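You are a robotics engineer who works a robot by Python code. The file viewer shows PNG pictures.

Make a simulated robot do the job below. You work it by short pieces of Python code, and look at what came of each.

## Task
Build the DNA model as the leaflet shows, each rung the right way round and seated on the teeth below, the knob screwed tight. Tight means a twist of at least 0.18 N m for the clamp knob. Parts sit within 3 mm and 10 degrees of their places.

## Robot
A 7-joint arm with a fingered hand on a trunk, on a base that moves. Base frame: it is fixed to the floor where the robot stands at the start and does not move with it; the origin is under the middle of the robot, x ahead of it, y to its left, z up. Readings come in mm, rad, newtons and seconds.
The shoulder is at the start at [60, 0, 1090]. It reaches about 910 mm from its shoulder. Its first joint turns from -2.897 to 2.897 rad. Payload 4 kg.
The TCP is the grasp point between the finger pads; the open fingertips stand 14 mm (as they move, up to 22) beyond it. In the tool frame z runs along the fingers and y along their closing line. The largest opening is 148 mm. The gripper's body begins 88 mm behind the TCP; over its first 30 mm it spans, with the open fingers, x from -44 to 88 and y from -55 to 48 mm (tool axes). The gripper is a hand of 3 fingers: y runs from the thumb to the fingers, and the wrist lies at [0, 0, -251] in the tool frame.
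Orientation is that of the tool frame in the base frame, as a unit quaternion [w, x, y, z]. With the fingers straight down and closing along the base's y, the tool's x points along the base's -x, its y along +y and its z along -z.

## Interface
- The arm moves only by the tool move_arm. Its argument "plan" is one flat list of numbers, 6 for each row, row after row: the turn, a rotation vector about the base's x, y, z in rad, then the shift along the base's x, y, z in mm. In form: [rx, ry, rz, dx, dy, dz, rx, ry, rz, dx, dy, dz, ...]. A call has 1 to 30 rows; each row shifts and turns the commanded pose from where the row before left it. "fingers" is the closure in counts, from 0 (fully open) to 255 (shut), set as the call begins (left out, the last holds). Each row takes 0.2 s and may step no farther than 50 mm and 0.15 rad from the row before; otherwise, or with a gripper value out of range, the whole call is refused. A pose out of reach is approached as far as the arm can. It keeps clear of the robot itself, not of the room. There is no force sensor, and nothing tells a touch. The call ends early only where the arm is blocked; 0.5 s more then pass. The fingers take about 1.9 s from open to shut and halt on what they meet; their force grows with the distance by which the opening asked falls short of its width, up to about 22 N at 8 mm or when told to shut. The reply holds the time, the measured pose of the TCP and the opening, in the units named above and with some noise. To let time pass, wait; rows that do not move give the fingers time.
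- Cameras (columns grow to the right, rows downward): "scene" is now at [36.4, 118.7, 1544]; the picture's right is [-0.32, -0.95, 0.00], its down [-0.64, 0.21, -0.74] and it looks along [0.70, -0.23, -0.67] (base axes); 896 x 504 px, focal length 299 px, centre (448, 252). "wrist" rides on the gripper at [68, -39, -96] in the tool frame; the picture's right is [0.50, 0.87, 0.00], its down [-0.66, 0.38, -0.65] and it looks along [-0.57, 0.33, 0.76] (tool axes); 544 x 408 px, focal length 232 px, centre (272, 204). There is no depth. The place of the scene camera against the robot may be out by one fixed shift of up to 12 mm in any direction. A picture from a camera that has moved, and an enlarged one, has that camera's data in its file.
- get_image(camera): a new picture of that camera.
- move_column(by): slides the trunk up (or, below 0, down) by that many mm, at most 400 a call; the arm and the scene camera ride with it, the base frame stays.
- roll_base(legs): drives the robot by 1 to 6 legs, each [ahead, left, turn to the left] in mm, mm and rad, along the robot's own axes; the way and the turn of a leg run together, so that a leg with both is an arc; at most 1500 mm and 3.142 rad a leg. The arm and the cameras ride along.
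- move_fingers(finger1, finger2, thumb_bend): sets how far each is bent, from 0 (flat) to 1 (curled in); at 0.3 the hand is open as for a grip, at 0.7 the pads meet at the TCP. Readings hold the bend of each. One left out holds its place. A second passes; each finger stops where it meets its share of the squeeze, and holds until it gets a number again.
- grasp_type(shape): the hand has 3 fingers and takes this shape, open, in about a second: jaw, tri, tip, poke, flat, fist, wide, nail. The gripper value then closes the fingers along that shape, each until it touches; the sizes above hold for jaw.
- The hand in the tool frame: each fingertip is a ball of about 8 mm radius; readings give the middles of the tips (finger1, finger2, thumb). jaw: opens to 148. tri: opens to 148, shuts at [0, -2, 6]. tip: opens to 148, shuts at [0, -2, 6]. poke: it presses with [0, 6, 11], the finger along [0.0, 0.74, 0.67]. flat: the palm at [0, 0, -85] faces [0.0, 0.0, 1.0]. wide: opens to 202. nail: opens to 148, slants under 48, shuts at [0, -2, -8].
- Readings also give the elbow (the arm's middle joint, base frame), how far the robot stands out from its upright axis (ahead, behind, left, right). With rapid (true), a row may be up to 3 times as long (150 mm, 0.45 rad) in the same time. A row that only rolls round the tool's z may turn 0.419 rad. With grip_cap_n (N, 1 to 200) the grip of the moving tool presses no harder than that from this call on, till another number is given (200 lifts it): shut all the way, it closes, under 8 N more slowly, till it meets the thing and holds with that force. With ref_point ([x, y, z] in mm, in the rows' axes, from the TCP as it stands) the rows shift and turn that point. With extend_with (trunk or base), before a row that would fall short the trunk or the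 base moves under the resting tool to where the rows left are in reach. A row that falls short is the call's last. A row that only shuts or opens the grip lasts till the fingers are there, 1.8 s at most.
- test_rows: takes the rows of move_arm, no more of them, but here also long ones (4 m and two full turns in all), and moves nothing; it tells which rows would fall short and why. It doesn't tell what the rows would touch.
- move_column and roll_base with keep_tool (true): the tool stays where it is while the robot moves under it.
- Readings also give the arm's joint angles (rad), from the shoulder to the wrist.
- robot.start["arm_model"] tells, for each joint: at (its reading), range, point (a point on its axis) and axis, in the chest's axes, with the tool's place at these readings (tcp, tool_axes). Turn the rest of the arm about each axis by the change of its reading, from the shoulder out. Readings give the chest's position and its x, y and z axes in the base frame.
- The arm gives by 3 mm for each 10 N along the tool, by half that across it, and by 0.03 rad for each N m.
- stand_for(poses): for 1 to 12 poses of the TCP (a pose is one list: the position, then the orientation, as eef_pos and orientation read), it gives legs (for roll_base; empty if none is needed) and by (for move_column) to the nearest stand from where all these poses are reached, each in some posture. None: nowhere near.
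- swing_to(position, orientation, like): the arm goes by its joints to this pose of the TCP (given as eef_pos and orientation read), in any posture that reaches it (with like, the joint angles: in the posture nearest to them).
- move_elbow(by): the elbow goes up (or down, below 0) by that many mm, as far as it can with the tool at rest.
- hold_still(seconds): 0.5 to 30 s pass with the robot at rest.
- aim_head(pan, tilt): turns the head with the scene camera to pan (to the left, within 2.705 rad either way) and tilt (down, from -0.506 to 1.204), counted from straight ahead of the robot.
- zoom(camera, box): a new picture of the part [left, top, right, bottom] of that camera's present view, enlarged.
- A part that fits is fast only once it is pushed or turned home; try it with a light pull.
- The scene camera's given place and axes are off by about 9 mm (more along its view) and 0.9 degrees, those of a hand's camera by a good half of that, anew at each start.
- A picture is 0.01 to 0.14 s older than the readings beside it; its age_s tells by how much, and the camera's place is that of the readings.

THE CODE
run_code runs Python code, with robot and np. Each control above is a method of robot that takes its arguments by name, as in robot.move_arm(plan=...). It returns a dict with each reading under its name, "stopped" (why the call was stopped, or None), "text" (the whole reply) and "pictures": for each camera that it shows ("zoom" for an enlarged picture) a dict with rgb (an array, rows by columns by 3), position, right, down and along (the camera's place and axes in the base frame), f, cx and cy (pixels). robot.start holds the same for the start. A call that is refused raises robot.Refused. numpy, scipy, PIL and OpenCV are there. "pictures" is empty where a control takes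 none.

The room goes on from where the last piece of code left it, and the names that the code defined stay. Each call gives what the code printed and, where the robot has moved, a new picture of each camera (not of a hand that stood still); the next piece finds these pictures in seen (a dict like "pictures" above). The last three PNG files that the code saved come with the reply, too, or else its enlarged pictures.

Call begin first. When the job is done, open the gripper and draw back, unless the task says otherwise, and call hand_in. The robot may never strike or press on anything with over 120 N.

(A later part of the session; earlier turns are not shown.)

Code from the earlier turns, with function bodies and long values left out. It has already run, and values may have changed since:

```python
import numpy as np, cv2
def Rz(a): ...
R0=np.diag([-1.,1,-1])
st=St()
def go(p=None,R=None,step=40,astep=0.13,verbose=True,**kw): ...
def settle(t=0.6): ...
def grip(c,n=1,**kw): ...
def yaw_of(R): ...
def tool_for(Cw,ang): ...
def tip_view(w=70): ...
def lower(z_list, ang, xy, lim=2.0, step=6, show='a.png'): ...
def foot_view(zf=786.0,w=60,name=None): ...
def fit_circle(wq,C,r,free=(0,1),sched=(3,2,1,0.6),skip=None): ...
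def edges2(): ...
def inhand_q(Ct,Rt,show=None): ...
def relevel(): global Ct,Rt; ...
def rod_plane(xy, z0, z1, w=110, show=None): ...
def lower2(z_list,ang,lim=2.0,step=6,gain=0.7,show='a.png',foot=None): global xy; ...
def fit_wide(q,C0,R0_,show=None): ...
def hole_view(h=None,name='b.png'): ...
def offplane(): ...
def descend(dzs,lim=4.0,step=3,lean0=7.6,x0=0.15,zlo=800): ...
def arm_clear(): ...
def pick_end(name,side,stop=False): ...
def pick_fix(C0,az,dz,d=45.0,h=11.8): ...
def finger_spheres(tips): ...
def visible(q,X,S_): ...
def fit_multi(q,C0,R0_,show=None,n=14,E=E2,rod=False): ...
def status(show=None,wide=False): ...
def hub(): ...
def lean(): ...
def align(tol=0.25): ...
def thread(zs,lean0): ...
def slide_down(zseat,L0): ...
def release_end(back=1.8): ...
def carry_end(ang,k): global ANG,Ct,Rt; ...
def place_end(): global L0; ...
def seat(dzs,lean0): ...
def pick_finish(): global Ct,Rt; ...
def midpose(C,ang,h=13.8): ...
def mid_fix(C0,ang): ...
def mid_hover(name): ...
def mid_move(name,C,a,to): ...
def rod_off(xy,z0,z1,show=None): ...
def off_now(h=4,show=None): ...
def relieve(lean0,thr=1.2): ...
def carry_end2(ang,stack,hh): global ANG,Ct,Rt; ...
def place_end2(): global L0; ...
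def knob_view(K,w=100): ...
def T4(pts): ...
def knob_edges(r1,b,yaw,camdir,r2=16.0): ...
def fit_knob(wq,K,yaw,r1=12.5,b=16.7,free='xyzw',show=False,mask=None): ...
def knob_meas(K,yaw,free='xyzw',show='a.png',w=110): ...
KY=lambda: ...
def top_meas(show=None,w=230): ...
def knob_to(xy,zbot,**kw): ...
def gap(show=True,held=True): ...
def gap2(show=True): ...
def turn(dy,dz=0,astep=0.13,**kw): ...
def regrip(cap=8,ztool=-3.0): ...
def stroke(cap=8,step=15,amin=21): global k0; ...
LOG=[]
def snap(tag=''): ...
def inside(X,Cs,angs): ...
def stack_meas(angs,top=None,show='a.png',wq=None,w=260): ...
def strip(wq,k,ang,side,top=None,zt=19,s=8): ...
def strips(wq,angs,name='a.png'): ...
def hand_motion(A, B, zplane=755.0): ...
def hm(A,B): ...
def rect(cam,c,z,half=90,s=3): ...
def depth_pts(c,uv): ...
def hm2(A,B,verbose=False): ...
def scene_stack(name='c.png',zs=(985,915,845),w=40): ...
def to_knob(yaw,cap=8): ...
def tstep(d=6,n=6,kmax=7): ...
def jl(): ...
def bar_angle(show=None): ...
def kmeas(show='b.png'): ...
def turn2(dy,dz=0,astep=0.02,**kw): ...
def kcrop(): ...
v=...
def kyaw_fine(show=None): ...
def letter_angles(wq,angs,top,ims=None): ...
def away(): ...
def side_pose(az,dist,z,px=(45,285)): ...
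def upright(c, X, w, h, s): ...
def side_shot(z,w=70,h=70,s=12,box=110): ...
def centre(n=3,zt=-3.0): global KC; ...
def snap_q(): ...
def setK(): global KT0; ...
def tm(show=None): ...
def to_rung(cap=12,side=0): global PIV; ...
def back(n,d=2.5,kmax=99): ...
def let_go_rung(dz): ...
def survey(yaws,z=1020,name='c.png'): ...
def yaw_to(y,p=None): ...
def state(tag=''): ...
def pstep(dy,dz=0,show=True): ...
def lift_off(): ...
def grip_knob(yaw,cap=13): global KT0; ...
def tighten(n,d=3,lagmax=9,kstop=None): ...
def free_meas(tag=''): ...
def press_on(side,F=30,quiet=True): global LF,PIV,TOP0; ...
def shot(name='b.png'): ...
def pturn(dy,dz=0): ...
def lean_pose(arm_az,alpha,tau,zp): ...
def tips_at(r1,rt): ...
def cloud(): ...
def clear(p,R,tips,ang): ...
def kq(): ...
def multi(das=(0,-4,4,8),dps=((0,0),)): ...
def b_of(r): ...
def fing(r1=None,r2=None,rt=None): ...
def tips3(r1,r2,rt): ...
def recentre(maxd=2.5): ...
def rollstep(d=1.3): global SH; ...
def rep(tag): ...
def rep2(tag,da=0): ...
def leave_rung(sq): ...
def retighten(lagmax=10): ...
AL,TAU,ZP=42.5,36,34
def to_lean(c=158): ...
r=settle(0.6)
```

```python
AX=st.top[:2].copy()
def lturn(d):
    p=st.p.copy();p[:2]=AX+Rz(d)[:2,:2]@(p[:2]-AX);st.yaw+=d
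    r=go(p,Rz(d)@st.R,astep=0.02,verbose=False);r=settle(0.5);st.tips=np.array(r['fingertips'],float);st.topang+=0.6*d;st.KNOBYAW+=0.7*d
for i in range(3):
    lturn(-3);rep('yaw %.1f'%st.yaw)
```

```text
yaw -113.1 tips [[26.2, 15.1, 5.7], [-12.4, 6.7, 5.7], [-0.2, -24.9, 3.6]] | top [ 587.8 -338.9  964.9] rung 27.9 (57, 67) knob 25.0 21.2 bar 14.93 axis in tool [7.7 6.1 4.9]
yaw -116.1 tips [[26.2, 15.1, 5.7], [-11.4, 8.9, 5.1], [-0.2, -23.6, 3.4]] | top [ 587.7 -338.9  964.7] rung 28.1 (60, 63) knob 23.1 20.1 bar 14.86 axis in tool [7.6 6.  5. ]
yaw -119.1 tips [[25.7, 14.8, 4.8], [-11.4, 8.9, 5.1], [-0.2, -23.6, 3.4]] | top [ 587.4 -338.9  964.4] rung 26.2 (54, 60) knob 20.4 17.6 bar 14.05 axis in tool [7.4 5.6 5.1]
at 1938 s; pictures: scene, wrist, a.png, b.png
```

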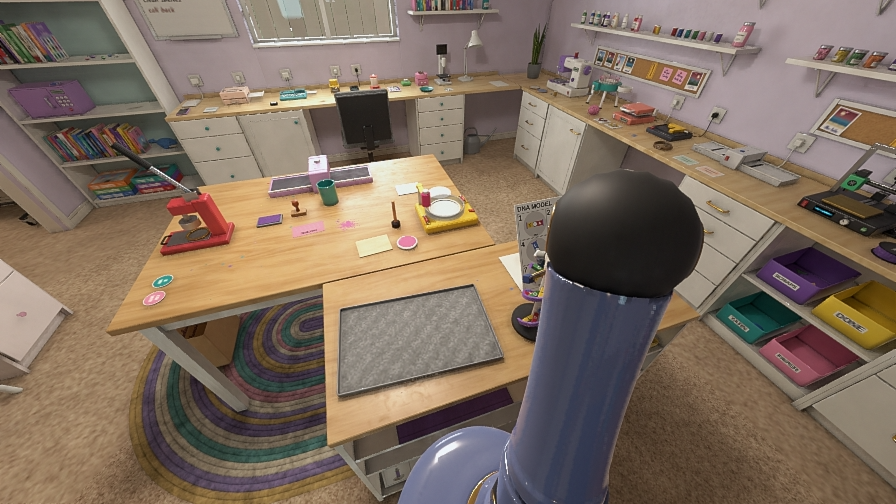

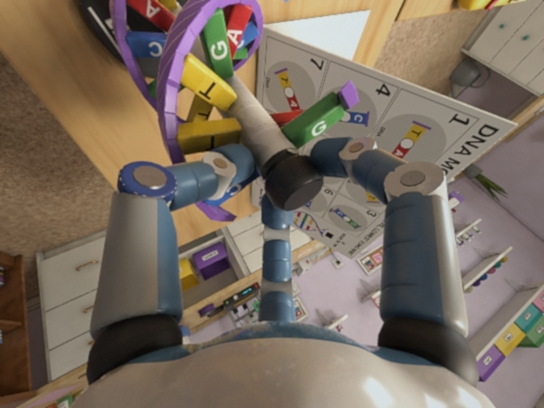

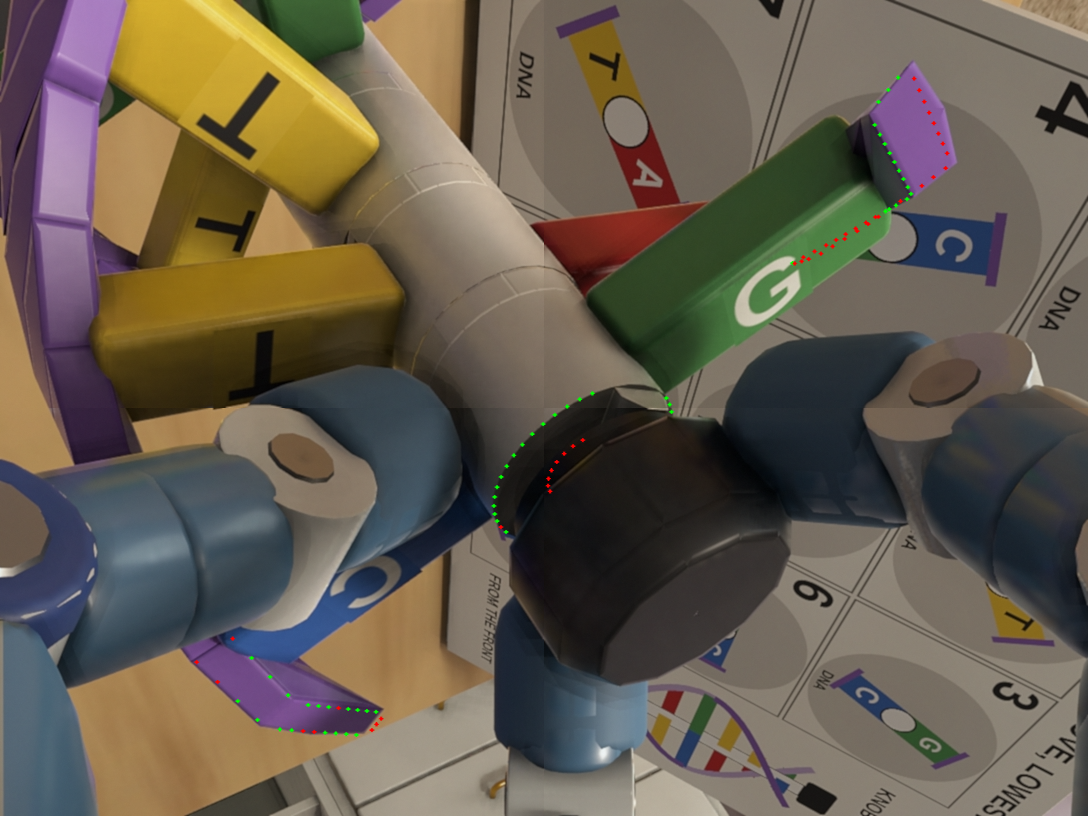

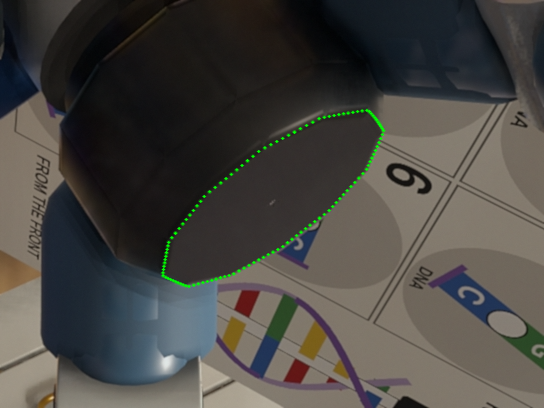

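```python
lturn(-3);rep('yaw %.1f'%st.yaw)
def lean_open():
    r=grip(185,n=3);print(np.round(r['fingertips'],1).tolist())
    r=grip(158,n=4);r=settle(0.5);st.tips=np.array(r['fingertips'],float);rep2('open');print('    ',clear(st.p,st.R,st.tips,st.topang))
lean_open()
```

```text
yaw -122.1 tips [[25.3, 14.2, 4.2], [-12.2, 7.0, 4.7], [0.2, -23.6, 3.5]] | top [ 586.8 -338.8  964.4] rung 24.0 (54, 61) knob 18.4 15.3 bar None axis in tool [7.2 5.1 4.8]
[[27.3, 15.1, 5.0], [-15.3, 8.6, 6.5], [-0.2, -24.3, 3.9]]
open tips [[30.6, 18.4, 6.5], [-31.5, 17.4, 6.3], [0.1, -35.6, 5.9]] | top [ 586.6 -340.2  963.5] rung 23.7 (64, 74) knob (20.6, np.float64(0.78), 15.5) bar None axis in tool [5.9 5.2 5.9]
     f1 knob 3.9 | f2  | th   thumb r 33.5 z 10.0
at 1948 s; pictures: scene, wrist, a.png, b.png
```

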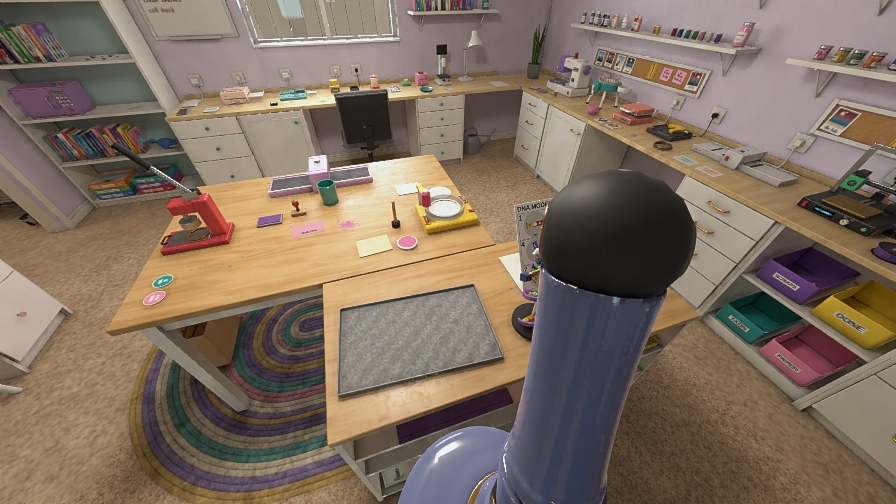

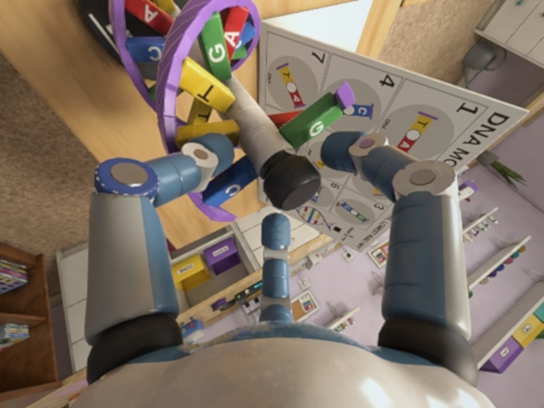

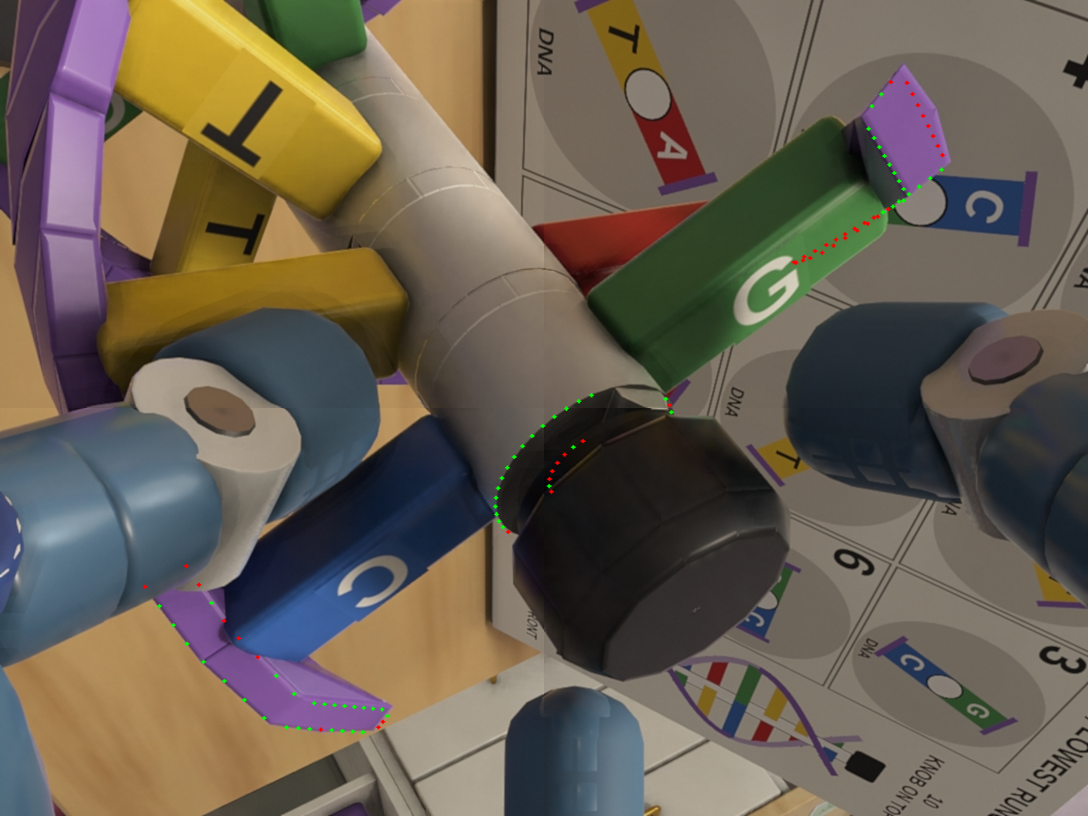

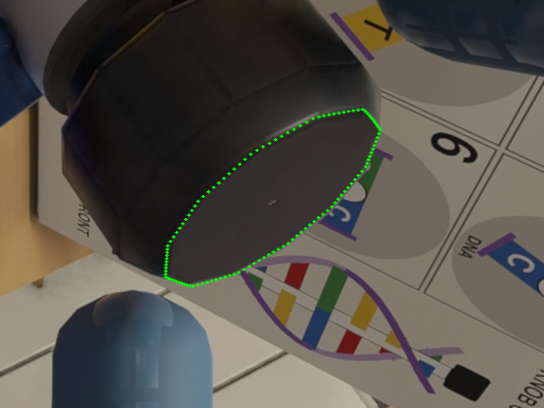

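```python
def reaim():
    for i in range(2):
        p,R,y=lean_pose(st.topang+180,AL+(3 if i==0 else 0),TAU,ZP);st.yaw=y
        go(p,R,step=2,astep=0.05,verbose=False);st.tips=np.array(settle(0.5)['fingertips'],float);rep('aim');print('    ',clear(st.p,st.R,st.tips,st.topang))
reaim();rep('again')
```

```text
aim tips [[30.6, 18.4, 6.5], [-31.5, 17.4, 6.3], [0.1, -35.6, 5.9]] | top [ 586.8 -339.3  963.3] rung 23.9 (59, 64) knob 19.0 16.8 bar 13.46 axis in tool [9.4 5.2 6.1]
     f1 knob 0.7 | f2  | th arm9 3.5 bb9 4.5 bb8 5.2  thumb r 34.4 z 10.1
aim tips [[30.6, 18.4, 6.5], [-31.5, 17.4, 6.3], [0.1, -35.6, 5.9]] | top [ 587.4 -340.1  963.7] rung 24.0 (56, 62) knob 18.5 16.1 bar 13.35 axis in tool [7.9 6.4 6.2]
     f1 knob 1.6 | f2  | th arm9 3.7 bb9 3.4 bb8 4.2  thumb r 35.0 z 9.6
again tips [[30.6, 18.4, 6.5], [-31.5, 17.4, 6.3], [0.1, -35.6, 5.9]] | top [ 587.4 -340.1  963.6] rung 24.0 (55, 61) knob 18.3 15.8 bar 13.35 axis in tool [7.9 6.3 6.2]
at 1953 s; pictures: scene, wrist, a.png, b.png
```

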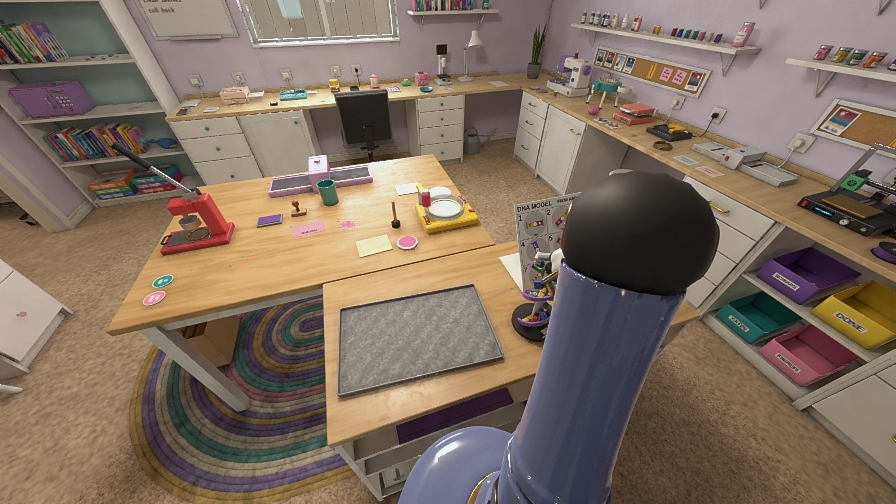

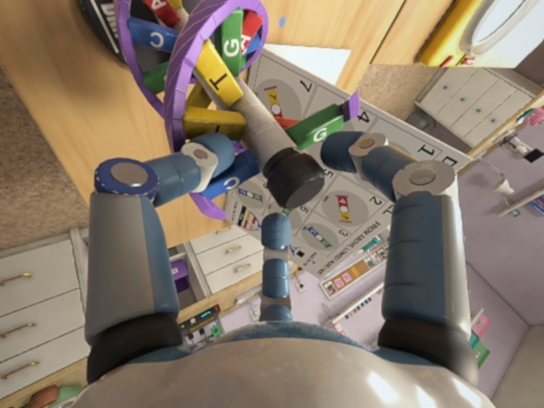

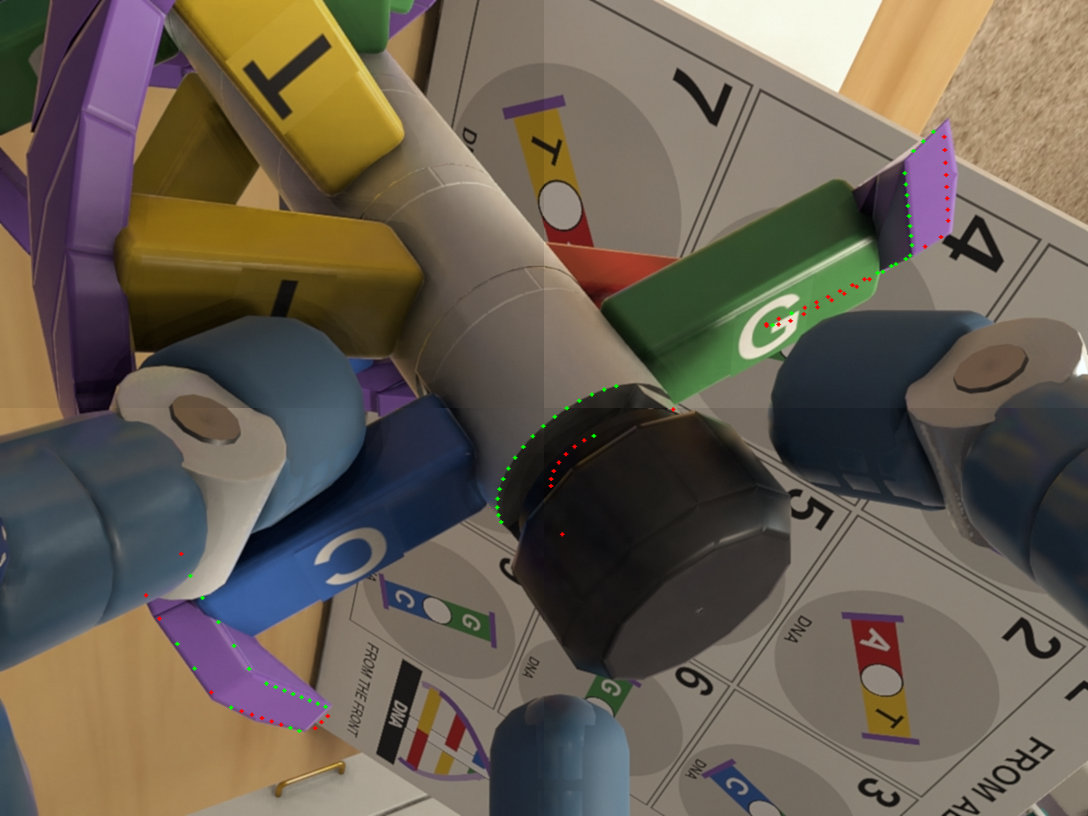

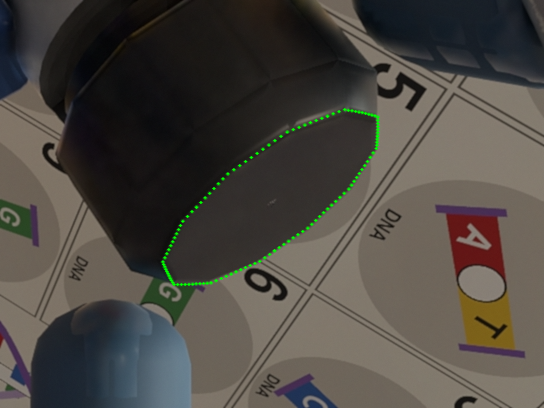

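```python
def stroke(nt=3):
    global AX
    r=fing(r2=16,rt=31)
    r=grip(255,n=5,grip_cap_n=22);r=settle(1.0);st.tips=np.array(r['fingertips'],float)
    st.topang+=6;st.KNOBYAW+=4;rep2('shut');AX=st.top[:2].copy()
    for i in range(nt): lturn(-3);rep('yaw %.1f'%st.yaw)
    lean_open();reaim()
AL=41.5
p,R,y=lean_pose(st.topang+180,AL,TAU,ZP);st.yaw=y;go(p,R,step=2,verbose=False);rep('start')
stroke()
```

```text
start tips [[30.6, 18.4, 6.5], [-31.5, 17.4, 6.3], [0.6, -36.6, 6.0]] | top [ 586.2 -339.3  964.3] rung 24.5 (52, 62) knob 18.0 17.0 bar 13.44 axis in tool [8.9 4.8 4.6]
shut tips [[22.3, 14.4, 4.7], [-14.0, 7.7, 6.1], [-0.6, -24.8, 4.8]] | top [ 588.2 -338.9  965. ] rung 29.3 (47, 57) knob (26.2, np.float64(0.78), 23.1) bar 18.16 axis in tool [9.9 6.6 5.1]
yaw -110.5 tips [[20.8, 14.3, 5.2], [-14.0, 7.7, 6.1], [0.1, -23.8, 4.7]] | top [ 587.1 -338.7  965.9] rung 28.1 (39, 43) knob 17.5 26.9 bar 16.93 axis in tool [9.7 6.3 3.8]
yaw -113.5 tips [[20.8, 14.3, 5.2], [-14.3, 9.2, 5.9], [-1.1, -22.6, 3.7]] | top [ 588.  -339.5  965.3] rung 27.3 (33, 39) knob 7.5 23.4 bar 16.53 axis in tool [9.6 6.3 3.8]
yaw -116.5 tips [[20.8, 12.7, 5.3], [-13.8, 9.5, 5.7], [-1.1, -22.6, 3.7]] | top [ 588.6 -340.6  965.6] rung 23.8 (33, 36) knob 14.1 29.6 bar 15.2 axis in tool [9.6 6.3 3.8]
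[[23.9, 15.0, 6.0], [-19.2, 12.2, 6.7], [0.0, -23.8, 3.4]]
open tips [[31.4, 18.2, 5.3], [-31.3, 17.7, 5.0], [-0.3, -35.7, 5.2]] | top [ 587.6 -341.4  962.8] rung 26.8 (40, 44) knob (3.0, np.float64(0.33), 20.5) bar None axis in tool [7.4 5.9 7.2]
     f1 knob 2.4 | f2  | th   thumb r 35.7 z 11.2
aim tips [[31.4, 18.2, 5.3], [-31.3, 17.7, 5.0], [-0.3, -35.7, 5.2]] | top [ 587.9 -340.2  963.5] rung 26.8 (42, 45) knob 0.7 24.4 bar 15.52 axis in tool [9.7 5.8 5.3]
     f1 knob 0.7 | f2  | th arm9 2.7 bb9 3.0 bb8 4.3  thumb r 35.1 z 9.7
aim tips [[31.4, 18.2, 5.3], [-31.3, 17.7, 5.0], [-0.3, -35.7, 5.2]] | top [ 587.3 -339.9  963.8] rung 27.6 (47, 51) knob 11.4 6.4 bar 15.78 axis in tool [8.7 5.2 5.4]
     f1 knob 1.8 | f2  | th arm9 2.0 bb9 3.3 bb8 4.9  thumb r 34.4 z 10.1
at 1992 s; pictures: scene, wrist, a.png, b.png
```

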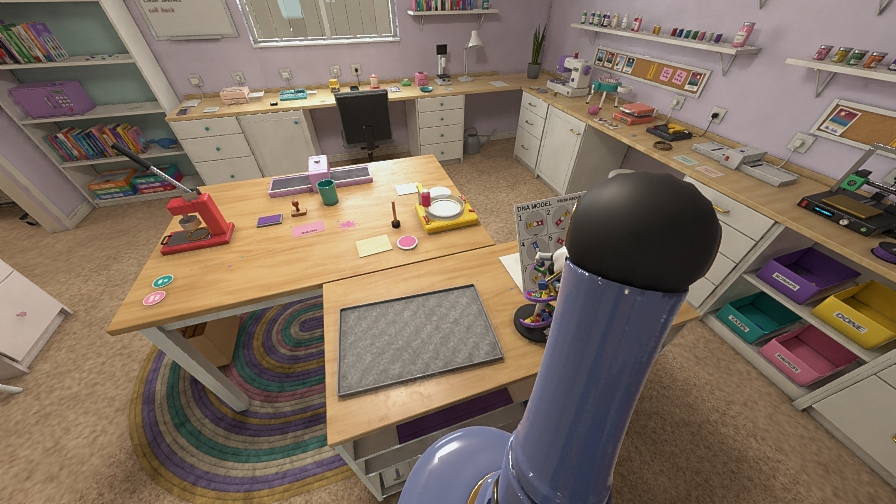

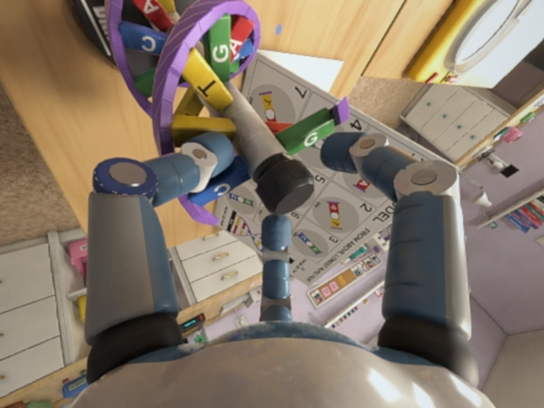

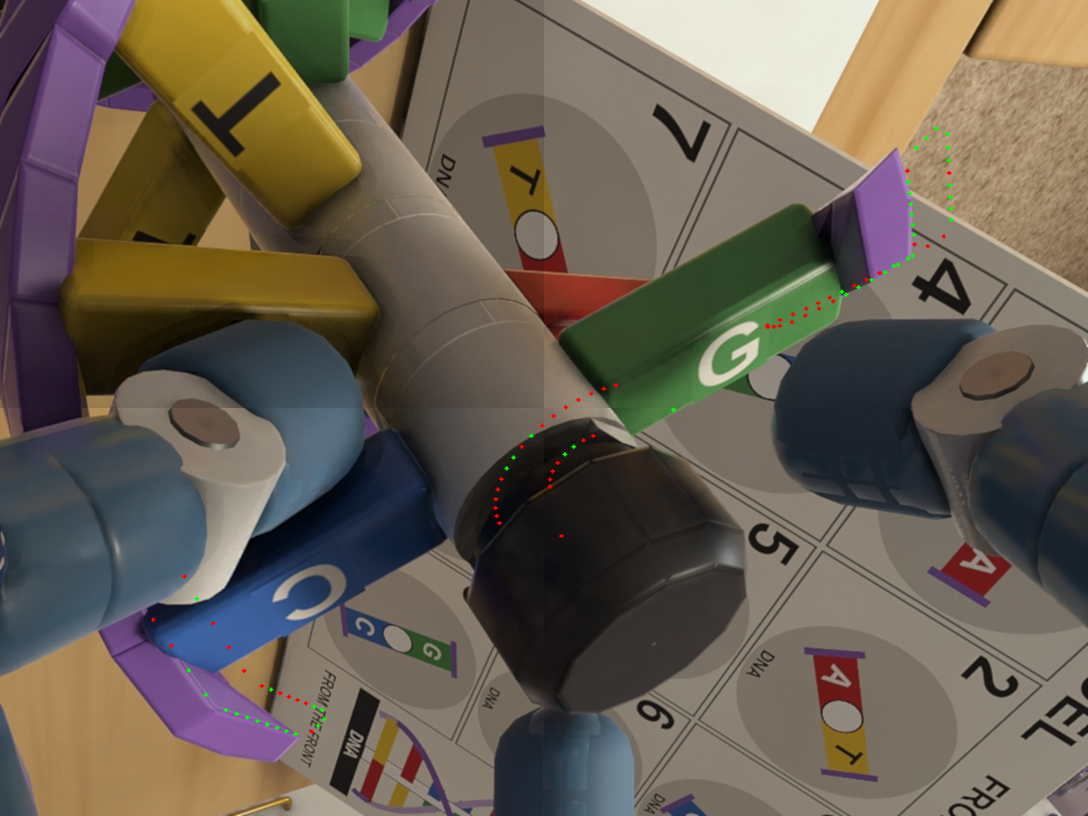

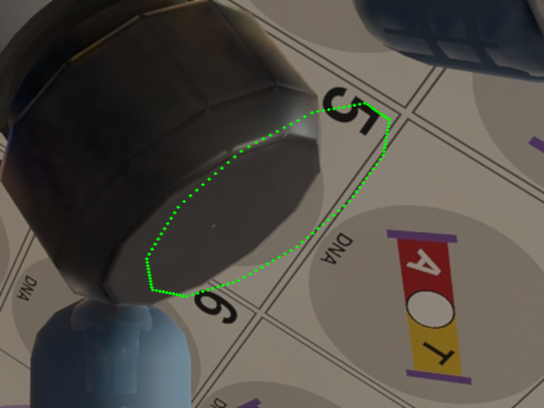

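```python
ey=st.R[:,1].copy();ey[2]=0;ey/=np.linalg.norm(ey);ex=st.R[:,0].copy()
st.top=np.array([587.3,-339.9,963.9]);st.topang=27
print(multi(das=(0,),dps=[tuple((ey*a+ex*b)[:2]) for a in (-4,-2,0) for b in (-7,-5,-3)]))
st.KNOBYAW=18;rep2('refit');print(clear(st.p,st.R,st.tips,st.topang))
```

```text
(array([ 582.91, -344.71,  963.56]), np.float64(29.19), (60, 64, 0.046))
refit tips [[31.4, 18.2, 5.3], [-31.3, 17.7, 5.0], [-0.3, -35.7, 5.2]] | top [ 582.9 -344.7  963.5] rung 29.2 (58, 64) knob (22.9, np.float64(0.86), 18.2) bar 15.78 axis in tool [2.9 2.6 3.9]
f1  | f2  | th arm9 4.9  thumb r 30.3 z 10.4
at 1992 s; pictures: scene, wrist, a.png, b.png
```

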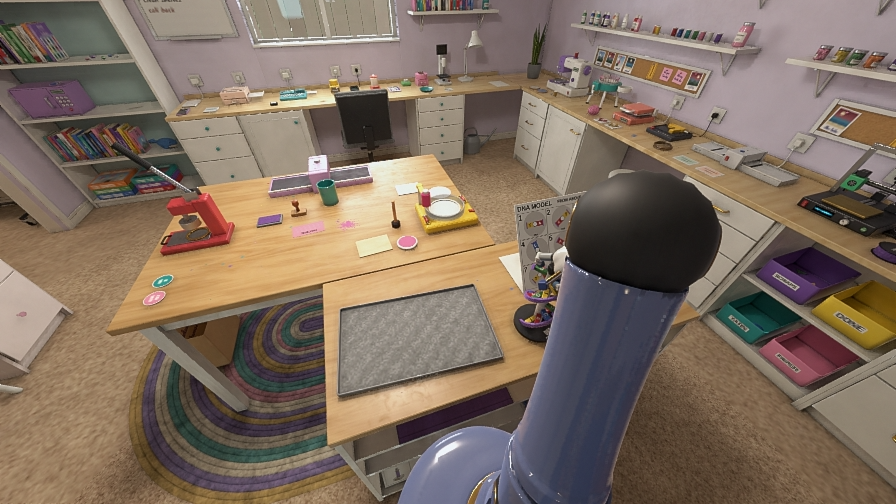

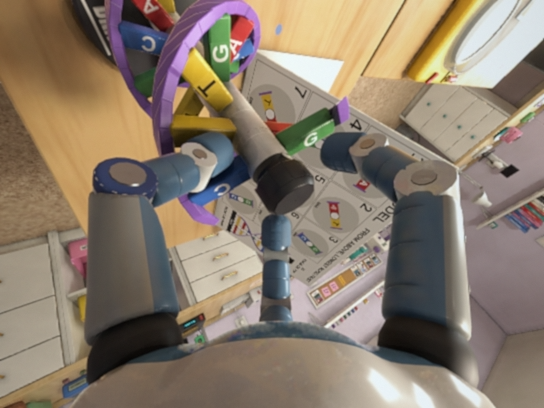

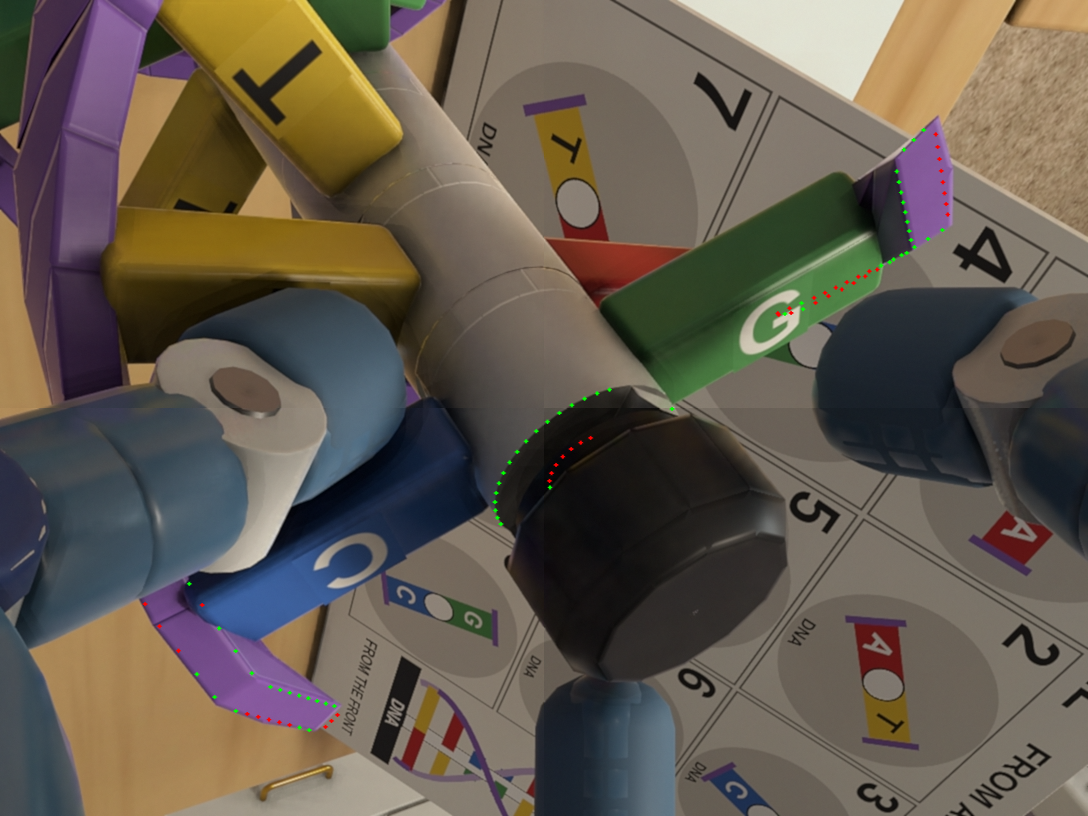

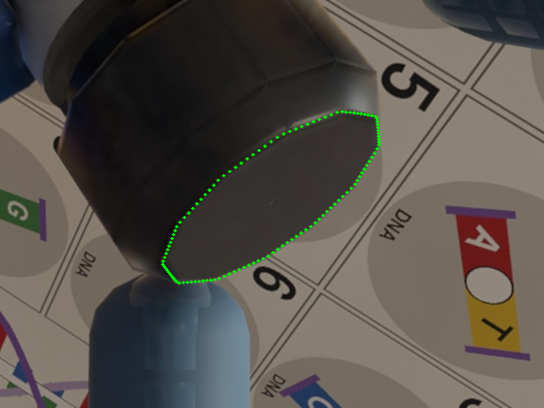

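```python
def rep3(tag,wide=True):
    ey=st.R[:,1].copy();ey[2]=0;ey/=np.linalg.norm(ey);ex=st.R[:,0].copy()
    q=multi(das=(0,),dps=[tuple((ey*a+ex*b)[:2]) for a,b in ((0,0),(0,-2.5),(-2,-2.5),(-2,-5),(2,0),(-2,0))])
    q=multi(das=(0,-3,3));k=kq();st.KNOBYAW=k[2]
    print(tag,'tips',st.tips.round(1).tolist(),'| top',q[0].round(1),'rung %.1f'%q[1],q[2][:2],'knob',k,'bar',bar_angle(),'axis in tool',(st.R.T@(st.top+[0,0,ZP]-st.p)).round(1))
AL=42.5;PC=np.array([8.,5.5,6.])
reaim()
r=fing(r2=16,rt=31)
r=grip(255,n=5,grip_cap_n=22);r=settle(1.0);st.tips=np.array(r['fingertips'],float)
st.topang+=6;st.KNOBYAW+=4;rep3('shut');AX=st.top[:2].copy()
```

```text
aim tips [[31.4, 18.2, 5.3], [-31.3, 17.7, 5.0], [-0.3, -35.7, 5.2]] | top [ 581.7 -344.4  964.6] rung 29.1 (62, 65) knob 21.4 19.4 bar 15.43 axis in tool [7.9 5.1 4.4]
     f1 knob 2.8 | f2  | th arm9 3.7 bb9 4.8 bb8 5.2  thumb r 33.5 z 9.4
aim tips [[31.4, 18.2, 5.3], [-31.3, 17.7, 5.0], [-0.3, -35.7, 5.2]] | top [ 582.7 -344.4  964.2] rung 29.3 (57, 61) knob 20.1 19.0 bar 15.73 axis in tool [8.3 6.1 6.9]
     f1 knob 1.6 | f2  | th arm9 3.6 bb9 3.6 bb8 4.9  thumb r 35.8 z 10.8
shut tips [[24.8, 16.1, 5.0], [-12.5, 6.3, 5.9], [-0.2, -27.1, 4.5]] | top [ 581.  -343.9  965.7] rung 33.0 (57, 69) knob (21.4, np.float64(0.86), 21.8) bar 15.99 axis in tool [8.3 5.6 4.6]
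at 2017 s; pictures: scene, wrist, a.png, b.png
```

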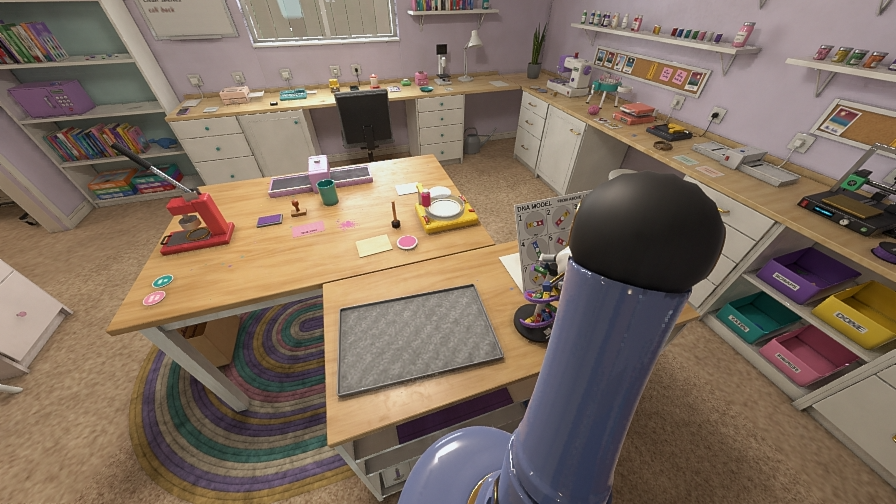

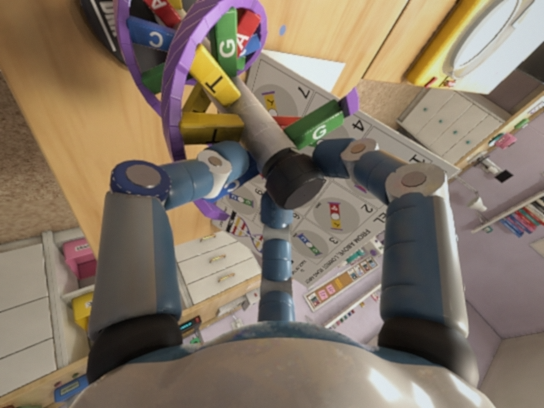

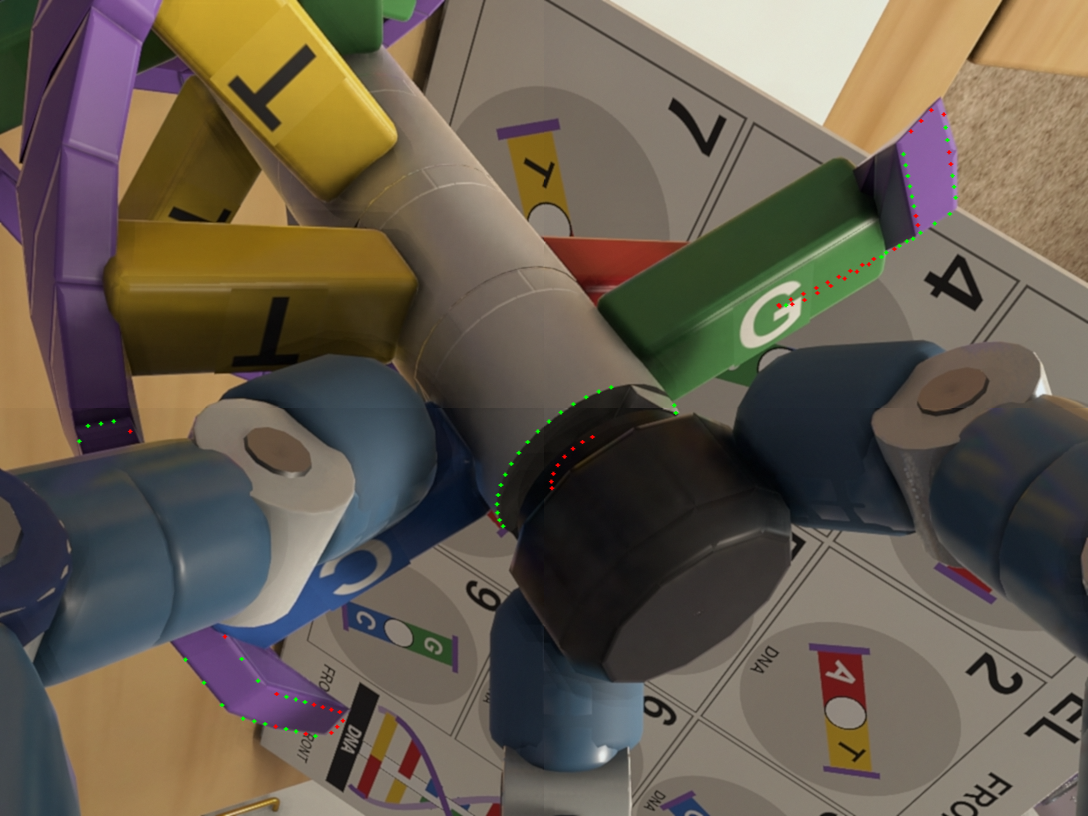

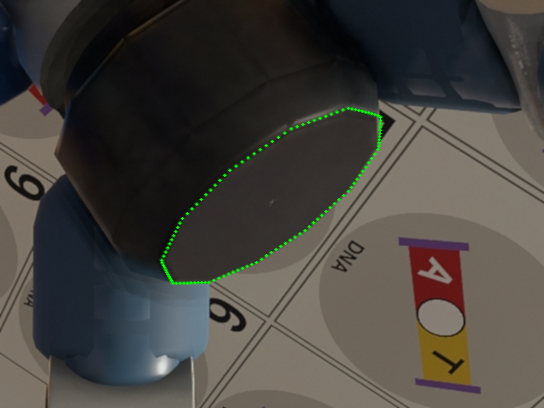

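```python
for i in range(4): lturn(-3);rep('yaw %.1f'%st.yaw)
r=grip(185,n=3);r=grip(158,n=4);r=settle(0.5);st.tips=np.array(r['fingertips'],float);rep3('open');print('    ',clear(st.p,st.R,st.tips,st.topang))
```

```text
yaw -106.4 tips [[24.8, 16.1, 5.0], [-11.7, 8.4, 4.4], [-0.3, -24.7, 4.4]] | top [ 581.5 -344.7  964.9] rung 32.7 (58, 69) knob 20.8 21.4 bar 15.85 axis in tool [7.7 5.6 5.7]
yaw -109.4 tips [[24.4, 16.1, 4.7], [-12.2, 8.4, 5.1], [-0.3, -23.7, 3.8]] | top [ 581.2 -344.7  965.1] rung 32.7 (59, 63) knob 22.3 19.7 bar 15.83 axis in tool [7.7 5.6 5.4]
yaw -112.4 tips [[24.7, 16.4, 5.6], [-10.9, 8.0, 5.1], [-0.3, -23.7, 3.8]] | top [ 581.1 -344.7  965.1] rung 30.5 (57, 63) knob 18.3 16.5 bar 13.43 axis in tool [7.6 5.5 5.3]
yaw -115.4 tips [[24.9, 14.7, 5.5], [-10.9, 8.0, 5.1], [0.7, -24.6, 3.7]] | top [ 580.  -344.   965.5] rung 29.2 (58, 66) knob 15.8 13.9 bar 12.01 axis in tool [7.8 4.7 4.4]
open tips [[32.3, 17.7, 5.9], [-30.8, 17.7, 5.9], [-0.1, -35.9, 4.9]] | top [ 580.2 -346.7  963.9] rung 27.6 (61, 68) knob (15.8, np.float64(0.81), 12.8) bar 11.76 axis in tool [5.5 4.9 6.4]
     f1 knob 5.4 | f2  | th   thumb r 34.3 z 11.2
at 2042 s; pictures: scene, wrist, a.png, b.png
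```

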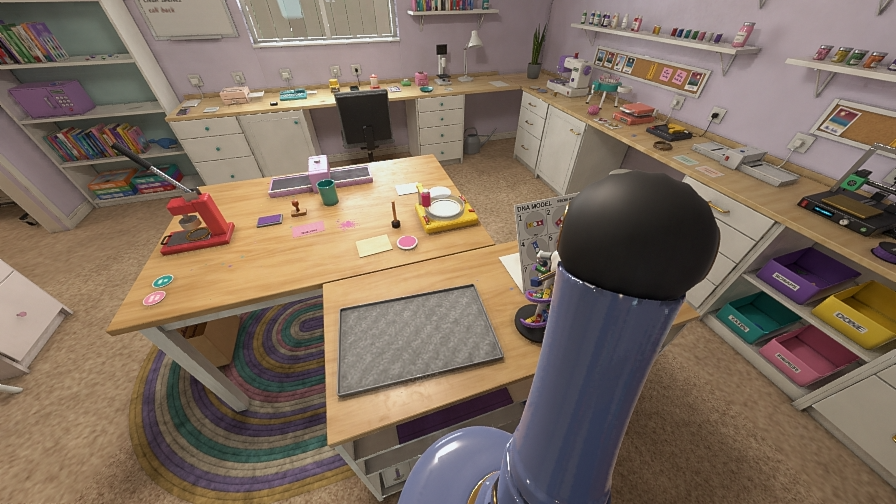

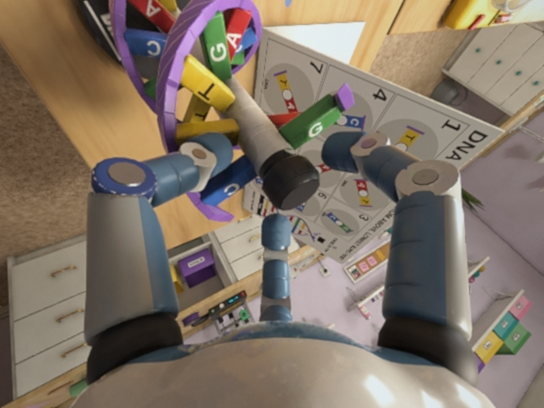

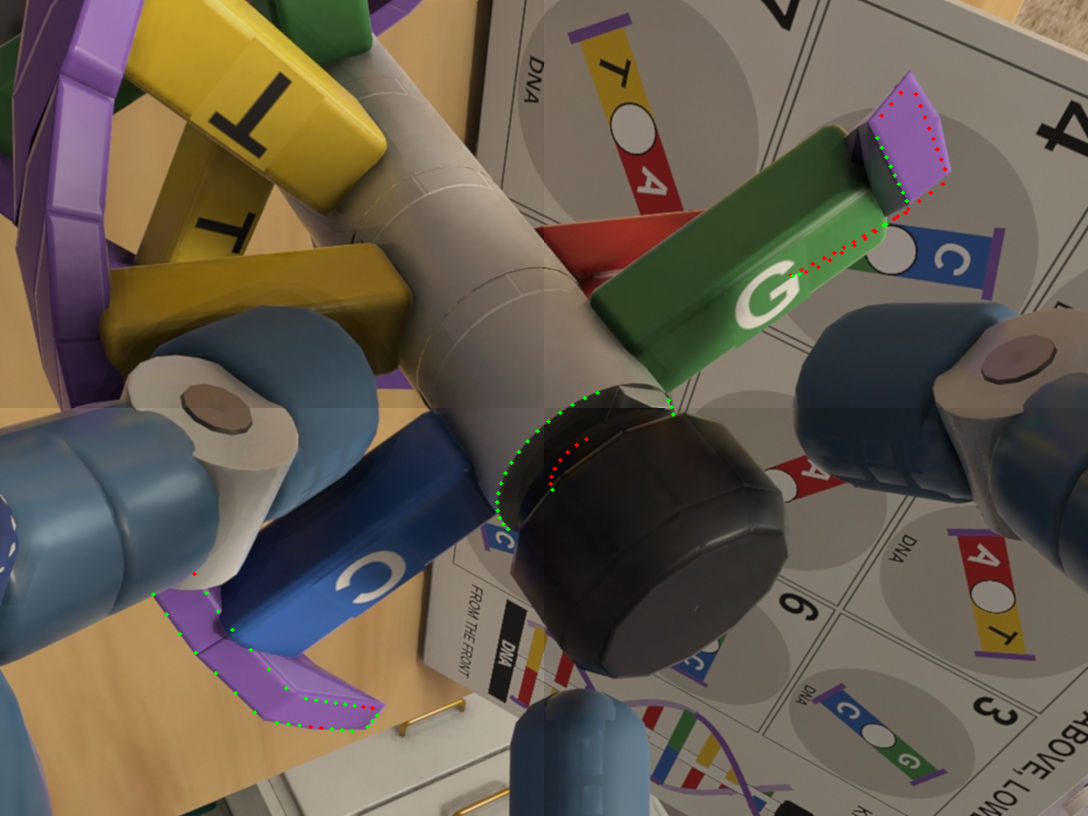

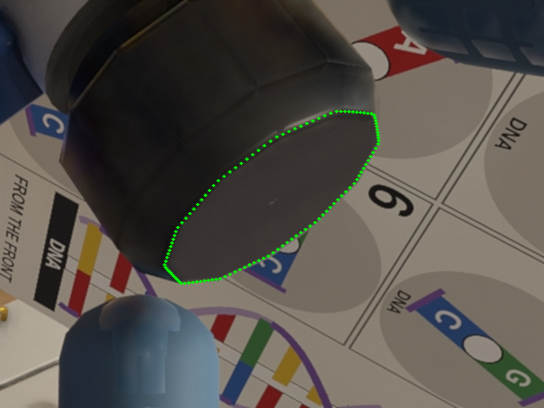

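```python
for dz in (5,10,15): print(dz,clear(st.p+[0,0,dz],st.R,st.tips,st.topang))
go(st.p+[0,0,30],step=6,verbose=False);go(st.p+[0,0,45],step=15,verbose=False)
r=grip(150,n=4,grip_cap_n=13)
st.yaw=-35.
go(np.array([st.top[0]-2,st.top[1],1075.]),Rz(st.yaw)@R0,verbose=True)
st.top=st.top+[-2,0.5,-1.5]
go(st.top+[0,0,48+27],step=10,verbose=False);st.tips=np.array(st.last['fingertips'],float)
print(multi(das=(0,),dps=((0,0),(2,0),(-2,0),(0,2),(0,-2))))
st.KABS=14;st.KNOBYAW=14
free_meas('down')
```

```text
5 f1 knob 5.7 | f2  | th   thumb r 34.3 z 16.2
10 f1  | f2  | th   thumb r 34.3 z 21.2
15 f1  | f2  | th   thumb r 34.3 z 26.2
err [ 6.36  -1.633 -0.6  ] ang [-0.103 -0.328  0.087] j [0.387, 0.518, -0.429, 1.332, 0.218, 1.33, -1.778] open 62.3 chest z 1090.2
(array([ 577.66, -344.68,  963.11]), np.float64(27.89), (78, 85, 0.072))
down FREE knob 14.5 (0.89) rung 27.9 diff -13.4 (78, 84, 0.081) top [ 577.7 -344.7  963.2] bar None
at 2050 s; pictures: scene, wrist, a.png
```

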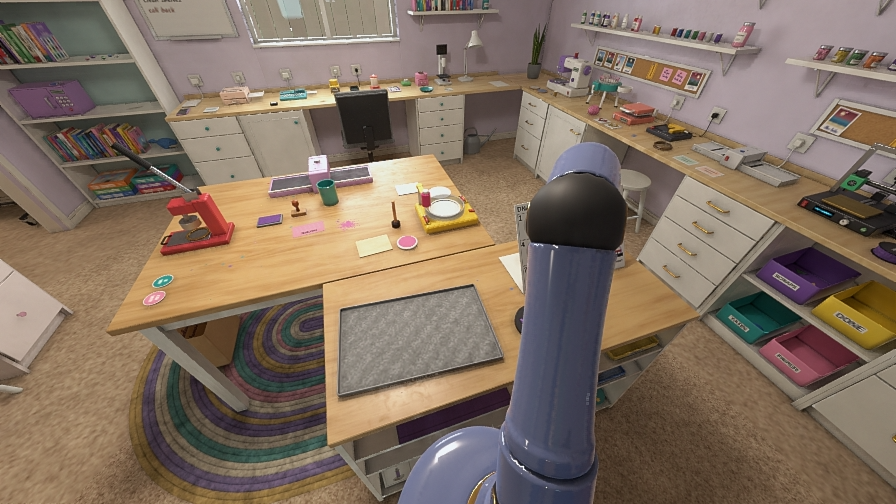

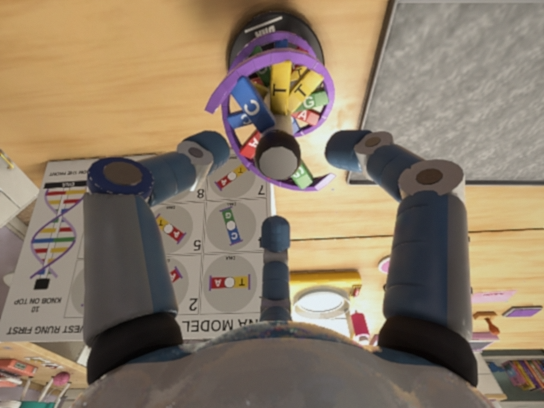

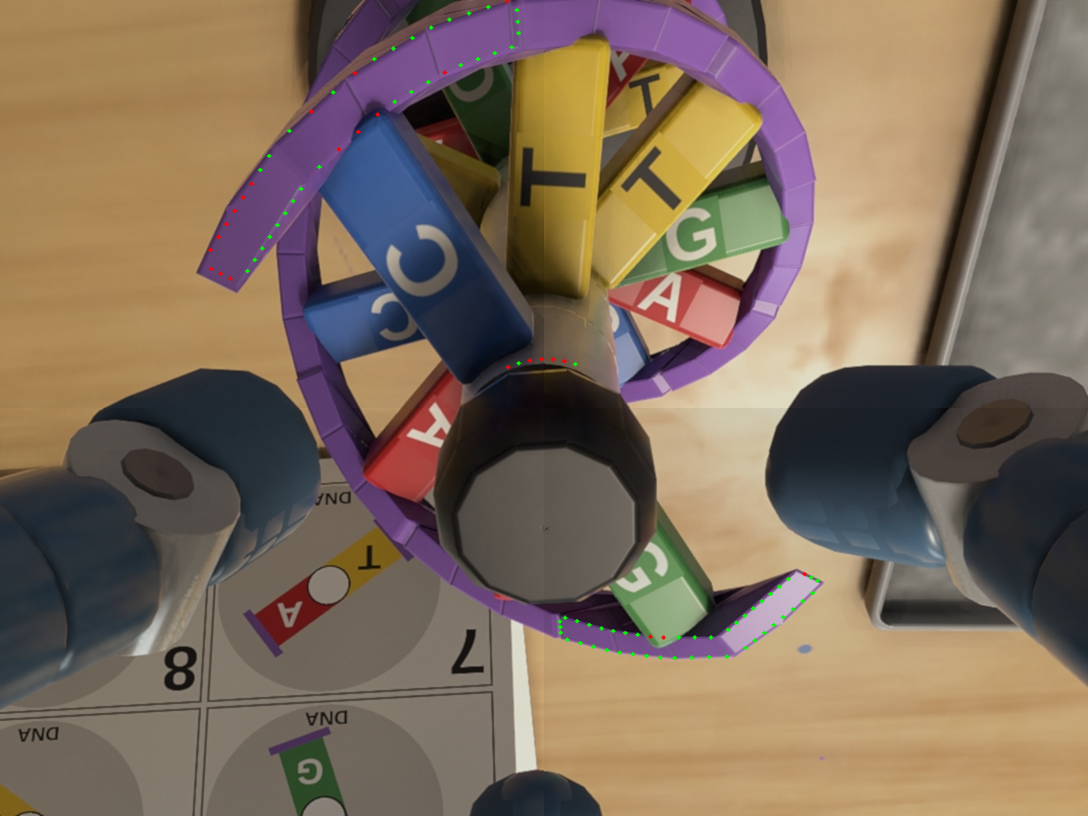

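```python
y0=(st.KABS-15+45)%30-45;print(y0)
grip_knob(y0)
tighten(6,d=2,lagmax=13)
snap_q();A_=LOG[-1];print('lag under load',jl(),'lag0',st.lag0)
r=grip(175,n=4);r=settle(0.6);st.tips=np.array(r['fingertips'],float);snap_q();print('lag free',jl())
v=hm2(A_,LOG[-1],True);print('torque ~ %.2f N m'%(abs(v[2])/30))
```

```text
-30.5
(array([ 577.81, -344.52,  962.95]), np.float64(28.11), (72, 77, 0.057))
cmd z 1007.6 yaw -30.5 gap_c 47.03 side [-0.01  0.35] rung [ 578.26 -345.27  962.49] ang 29.04 knob in tool [ 0.19  0.44 -1.9 ] kyaw 15.1 (50, 60) (62, 64, 0.067)
(14.7, np.float64(0.87), 14.6)
Traceback (most recent call last):
  File "code217", line 2, in <module>
    grip_knob(y0)
    ~~~~~~~~~^^^^
  File "code167", line 11, in grip_knob
    go(st.p+[0,0,-2.5],verbose=False);snap_q();st.lag0=jl();print('lag',st.lag0)
                                                       ~~^^
  File "code133", line 10, in jl
    L=LOG[-1];return Rot.from_matrix(fk(L['j'])[1]@L['R'].T).as_rotvec()[2]*1000
                                     ~~^^^^^^^^
  File "code5", line 9, in fk
    Ri=Rot.from_rotvec(AX[i]*(q[i]-q0[i])).as_matrix()
       ~~~~~~~~~~~~~~~^^^^^^^^^^^^^^^^^^^^
ValueError: Expected `rot_vec` to have shape (3,) or (N, 3), got ()
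at 2061 s; pictures: scene, wrist, 9113_zoom.png, 9116_zoom.png, 9117_zoom.png
```

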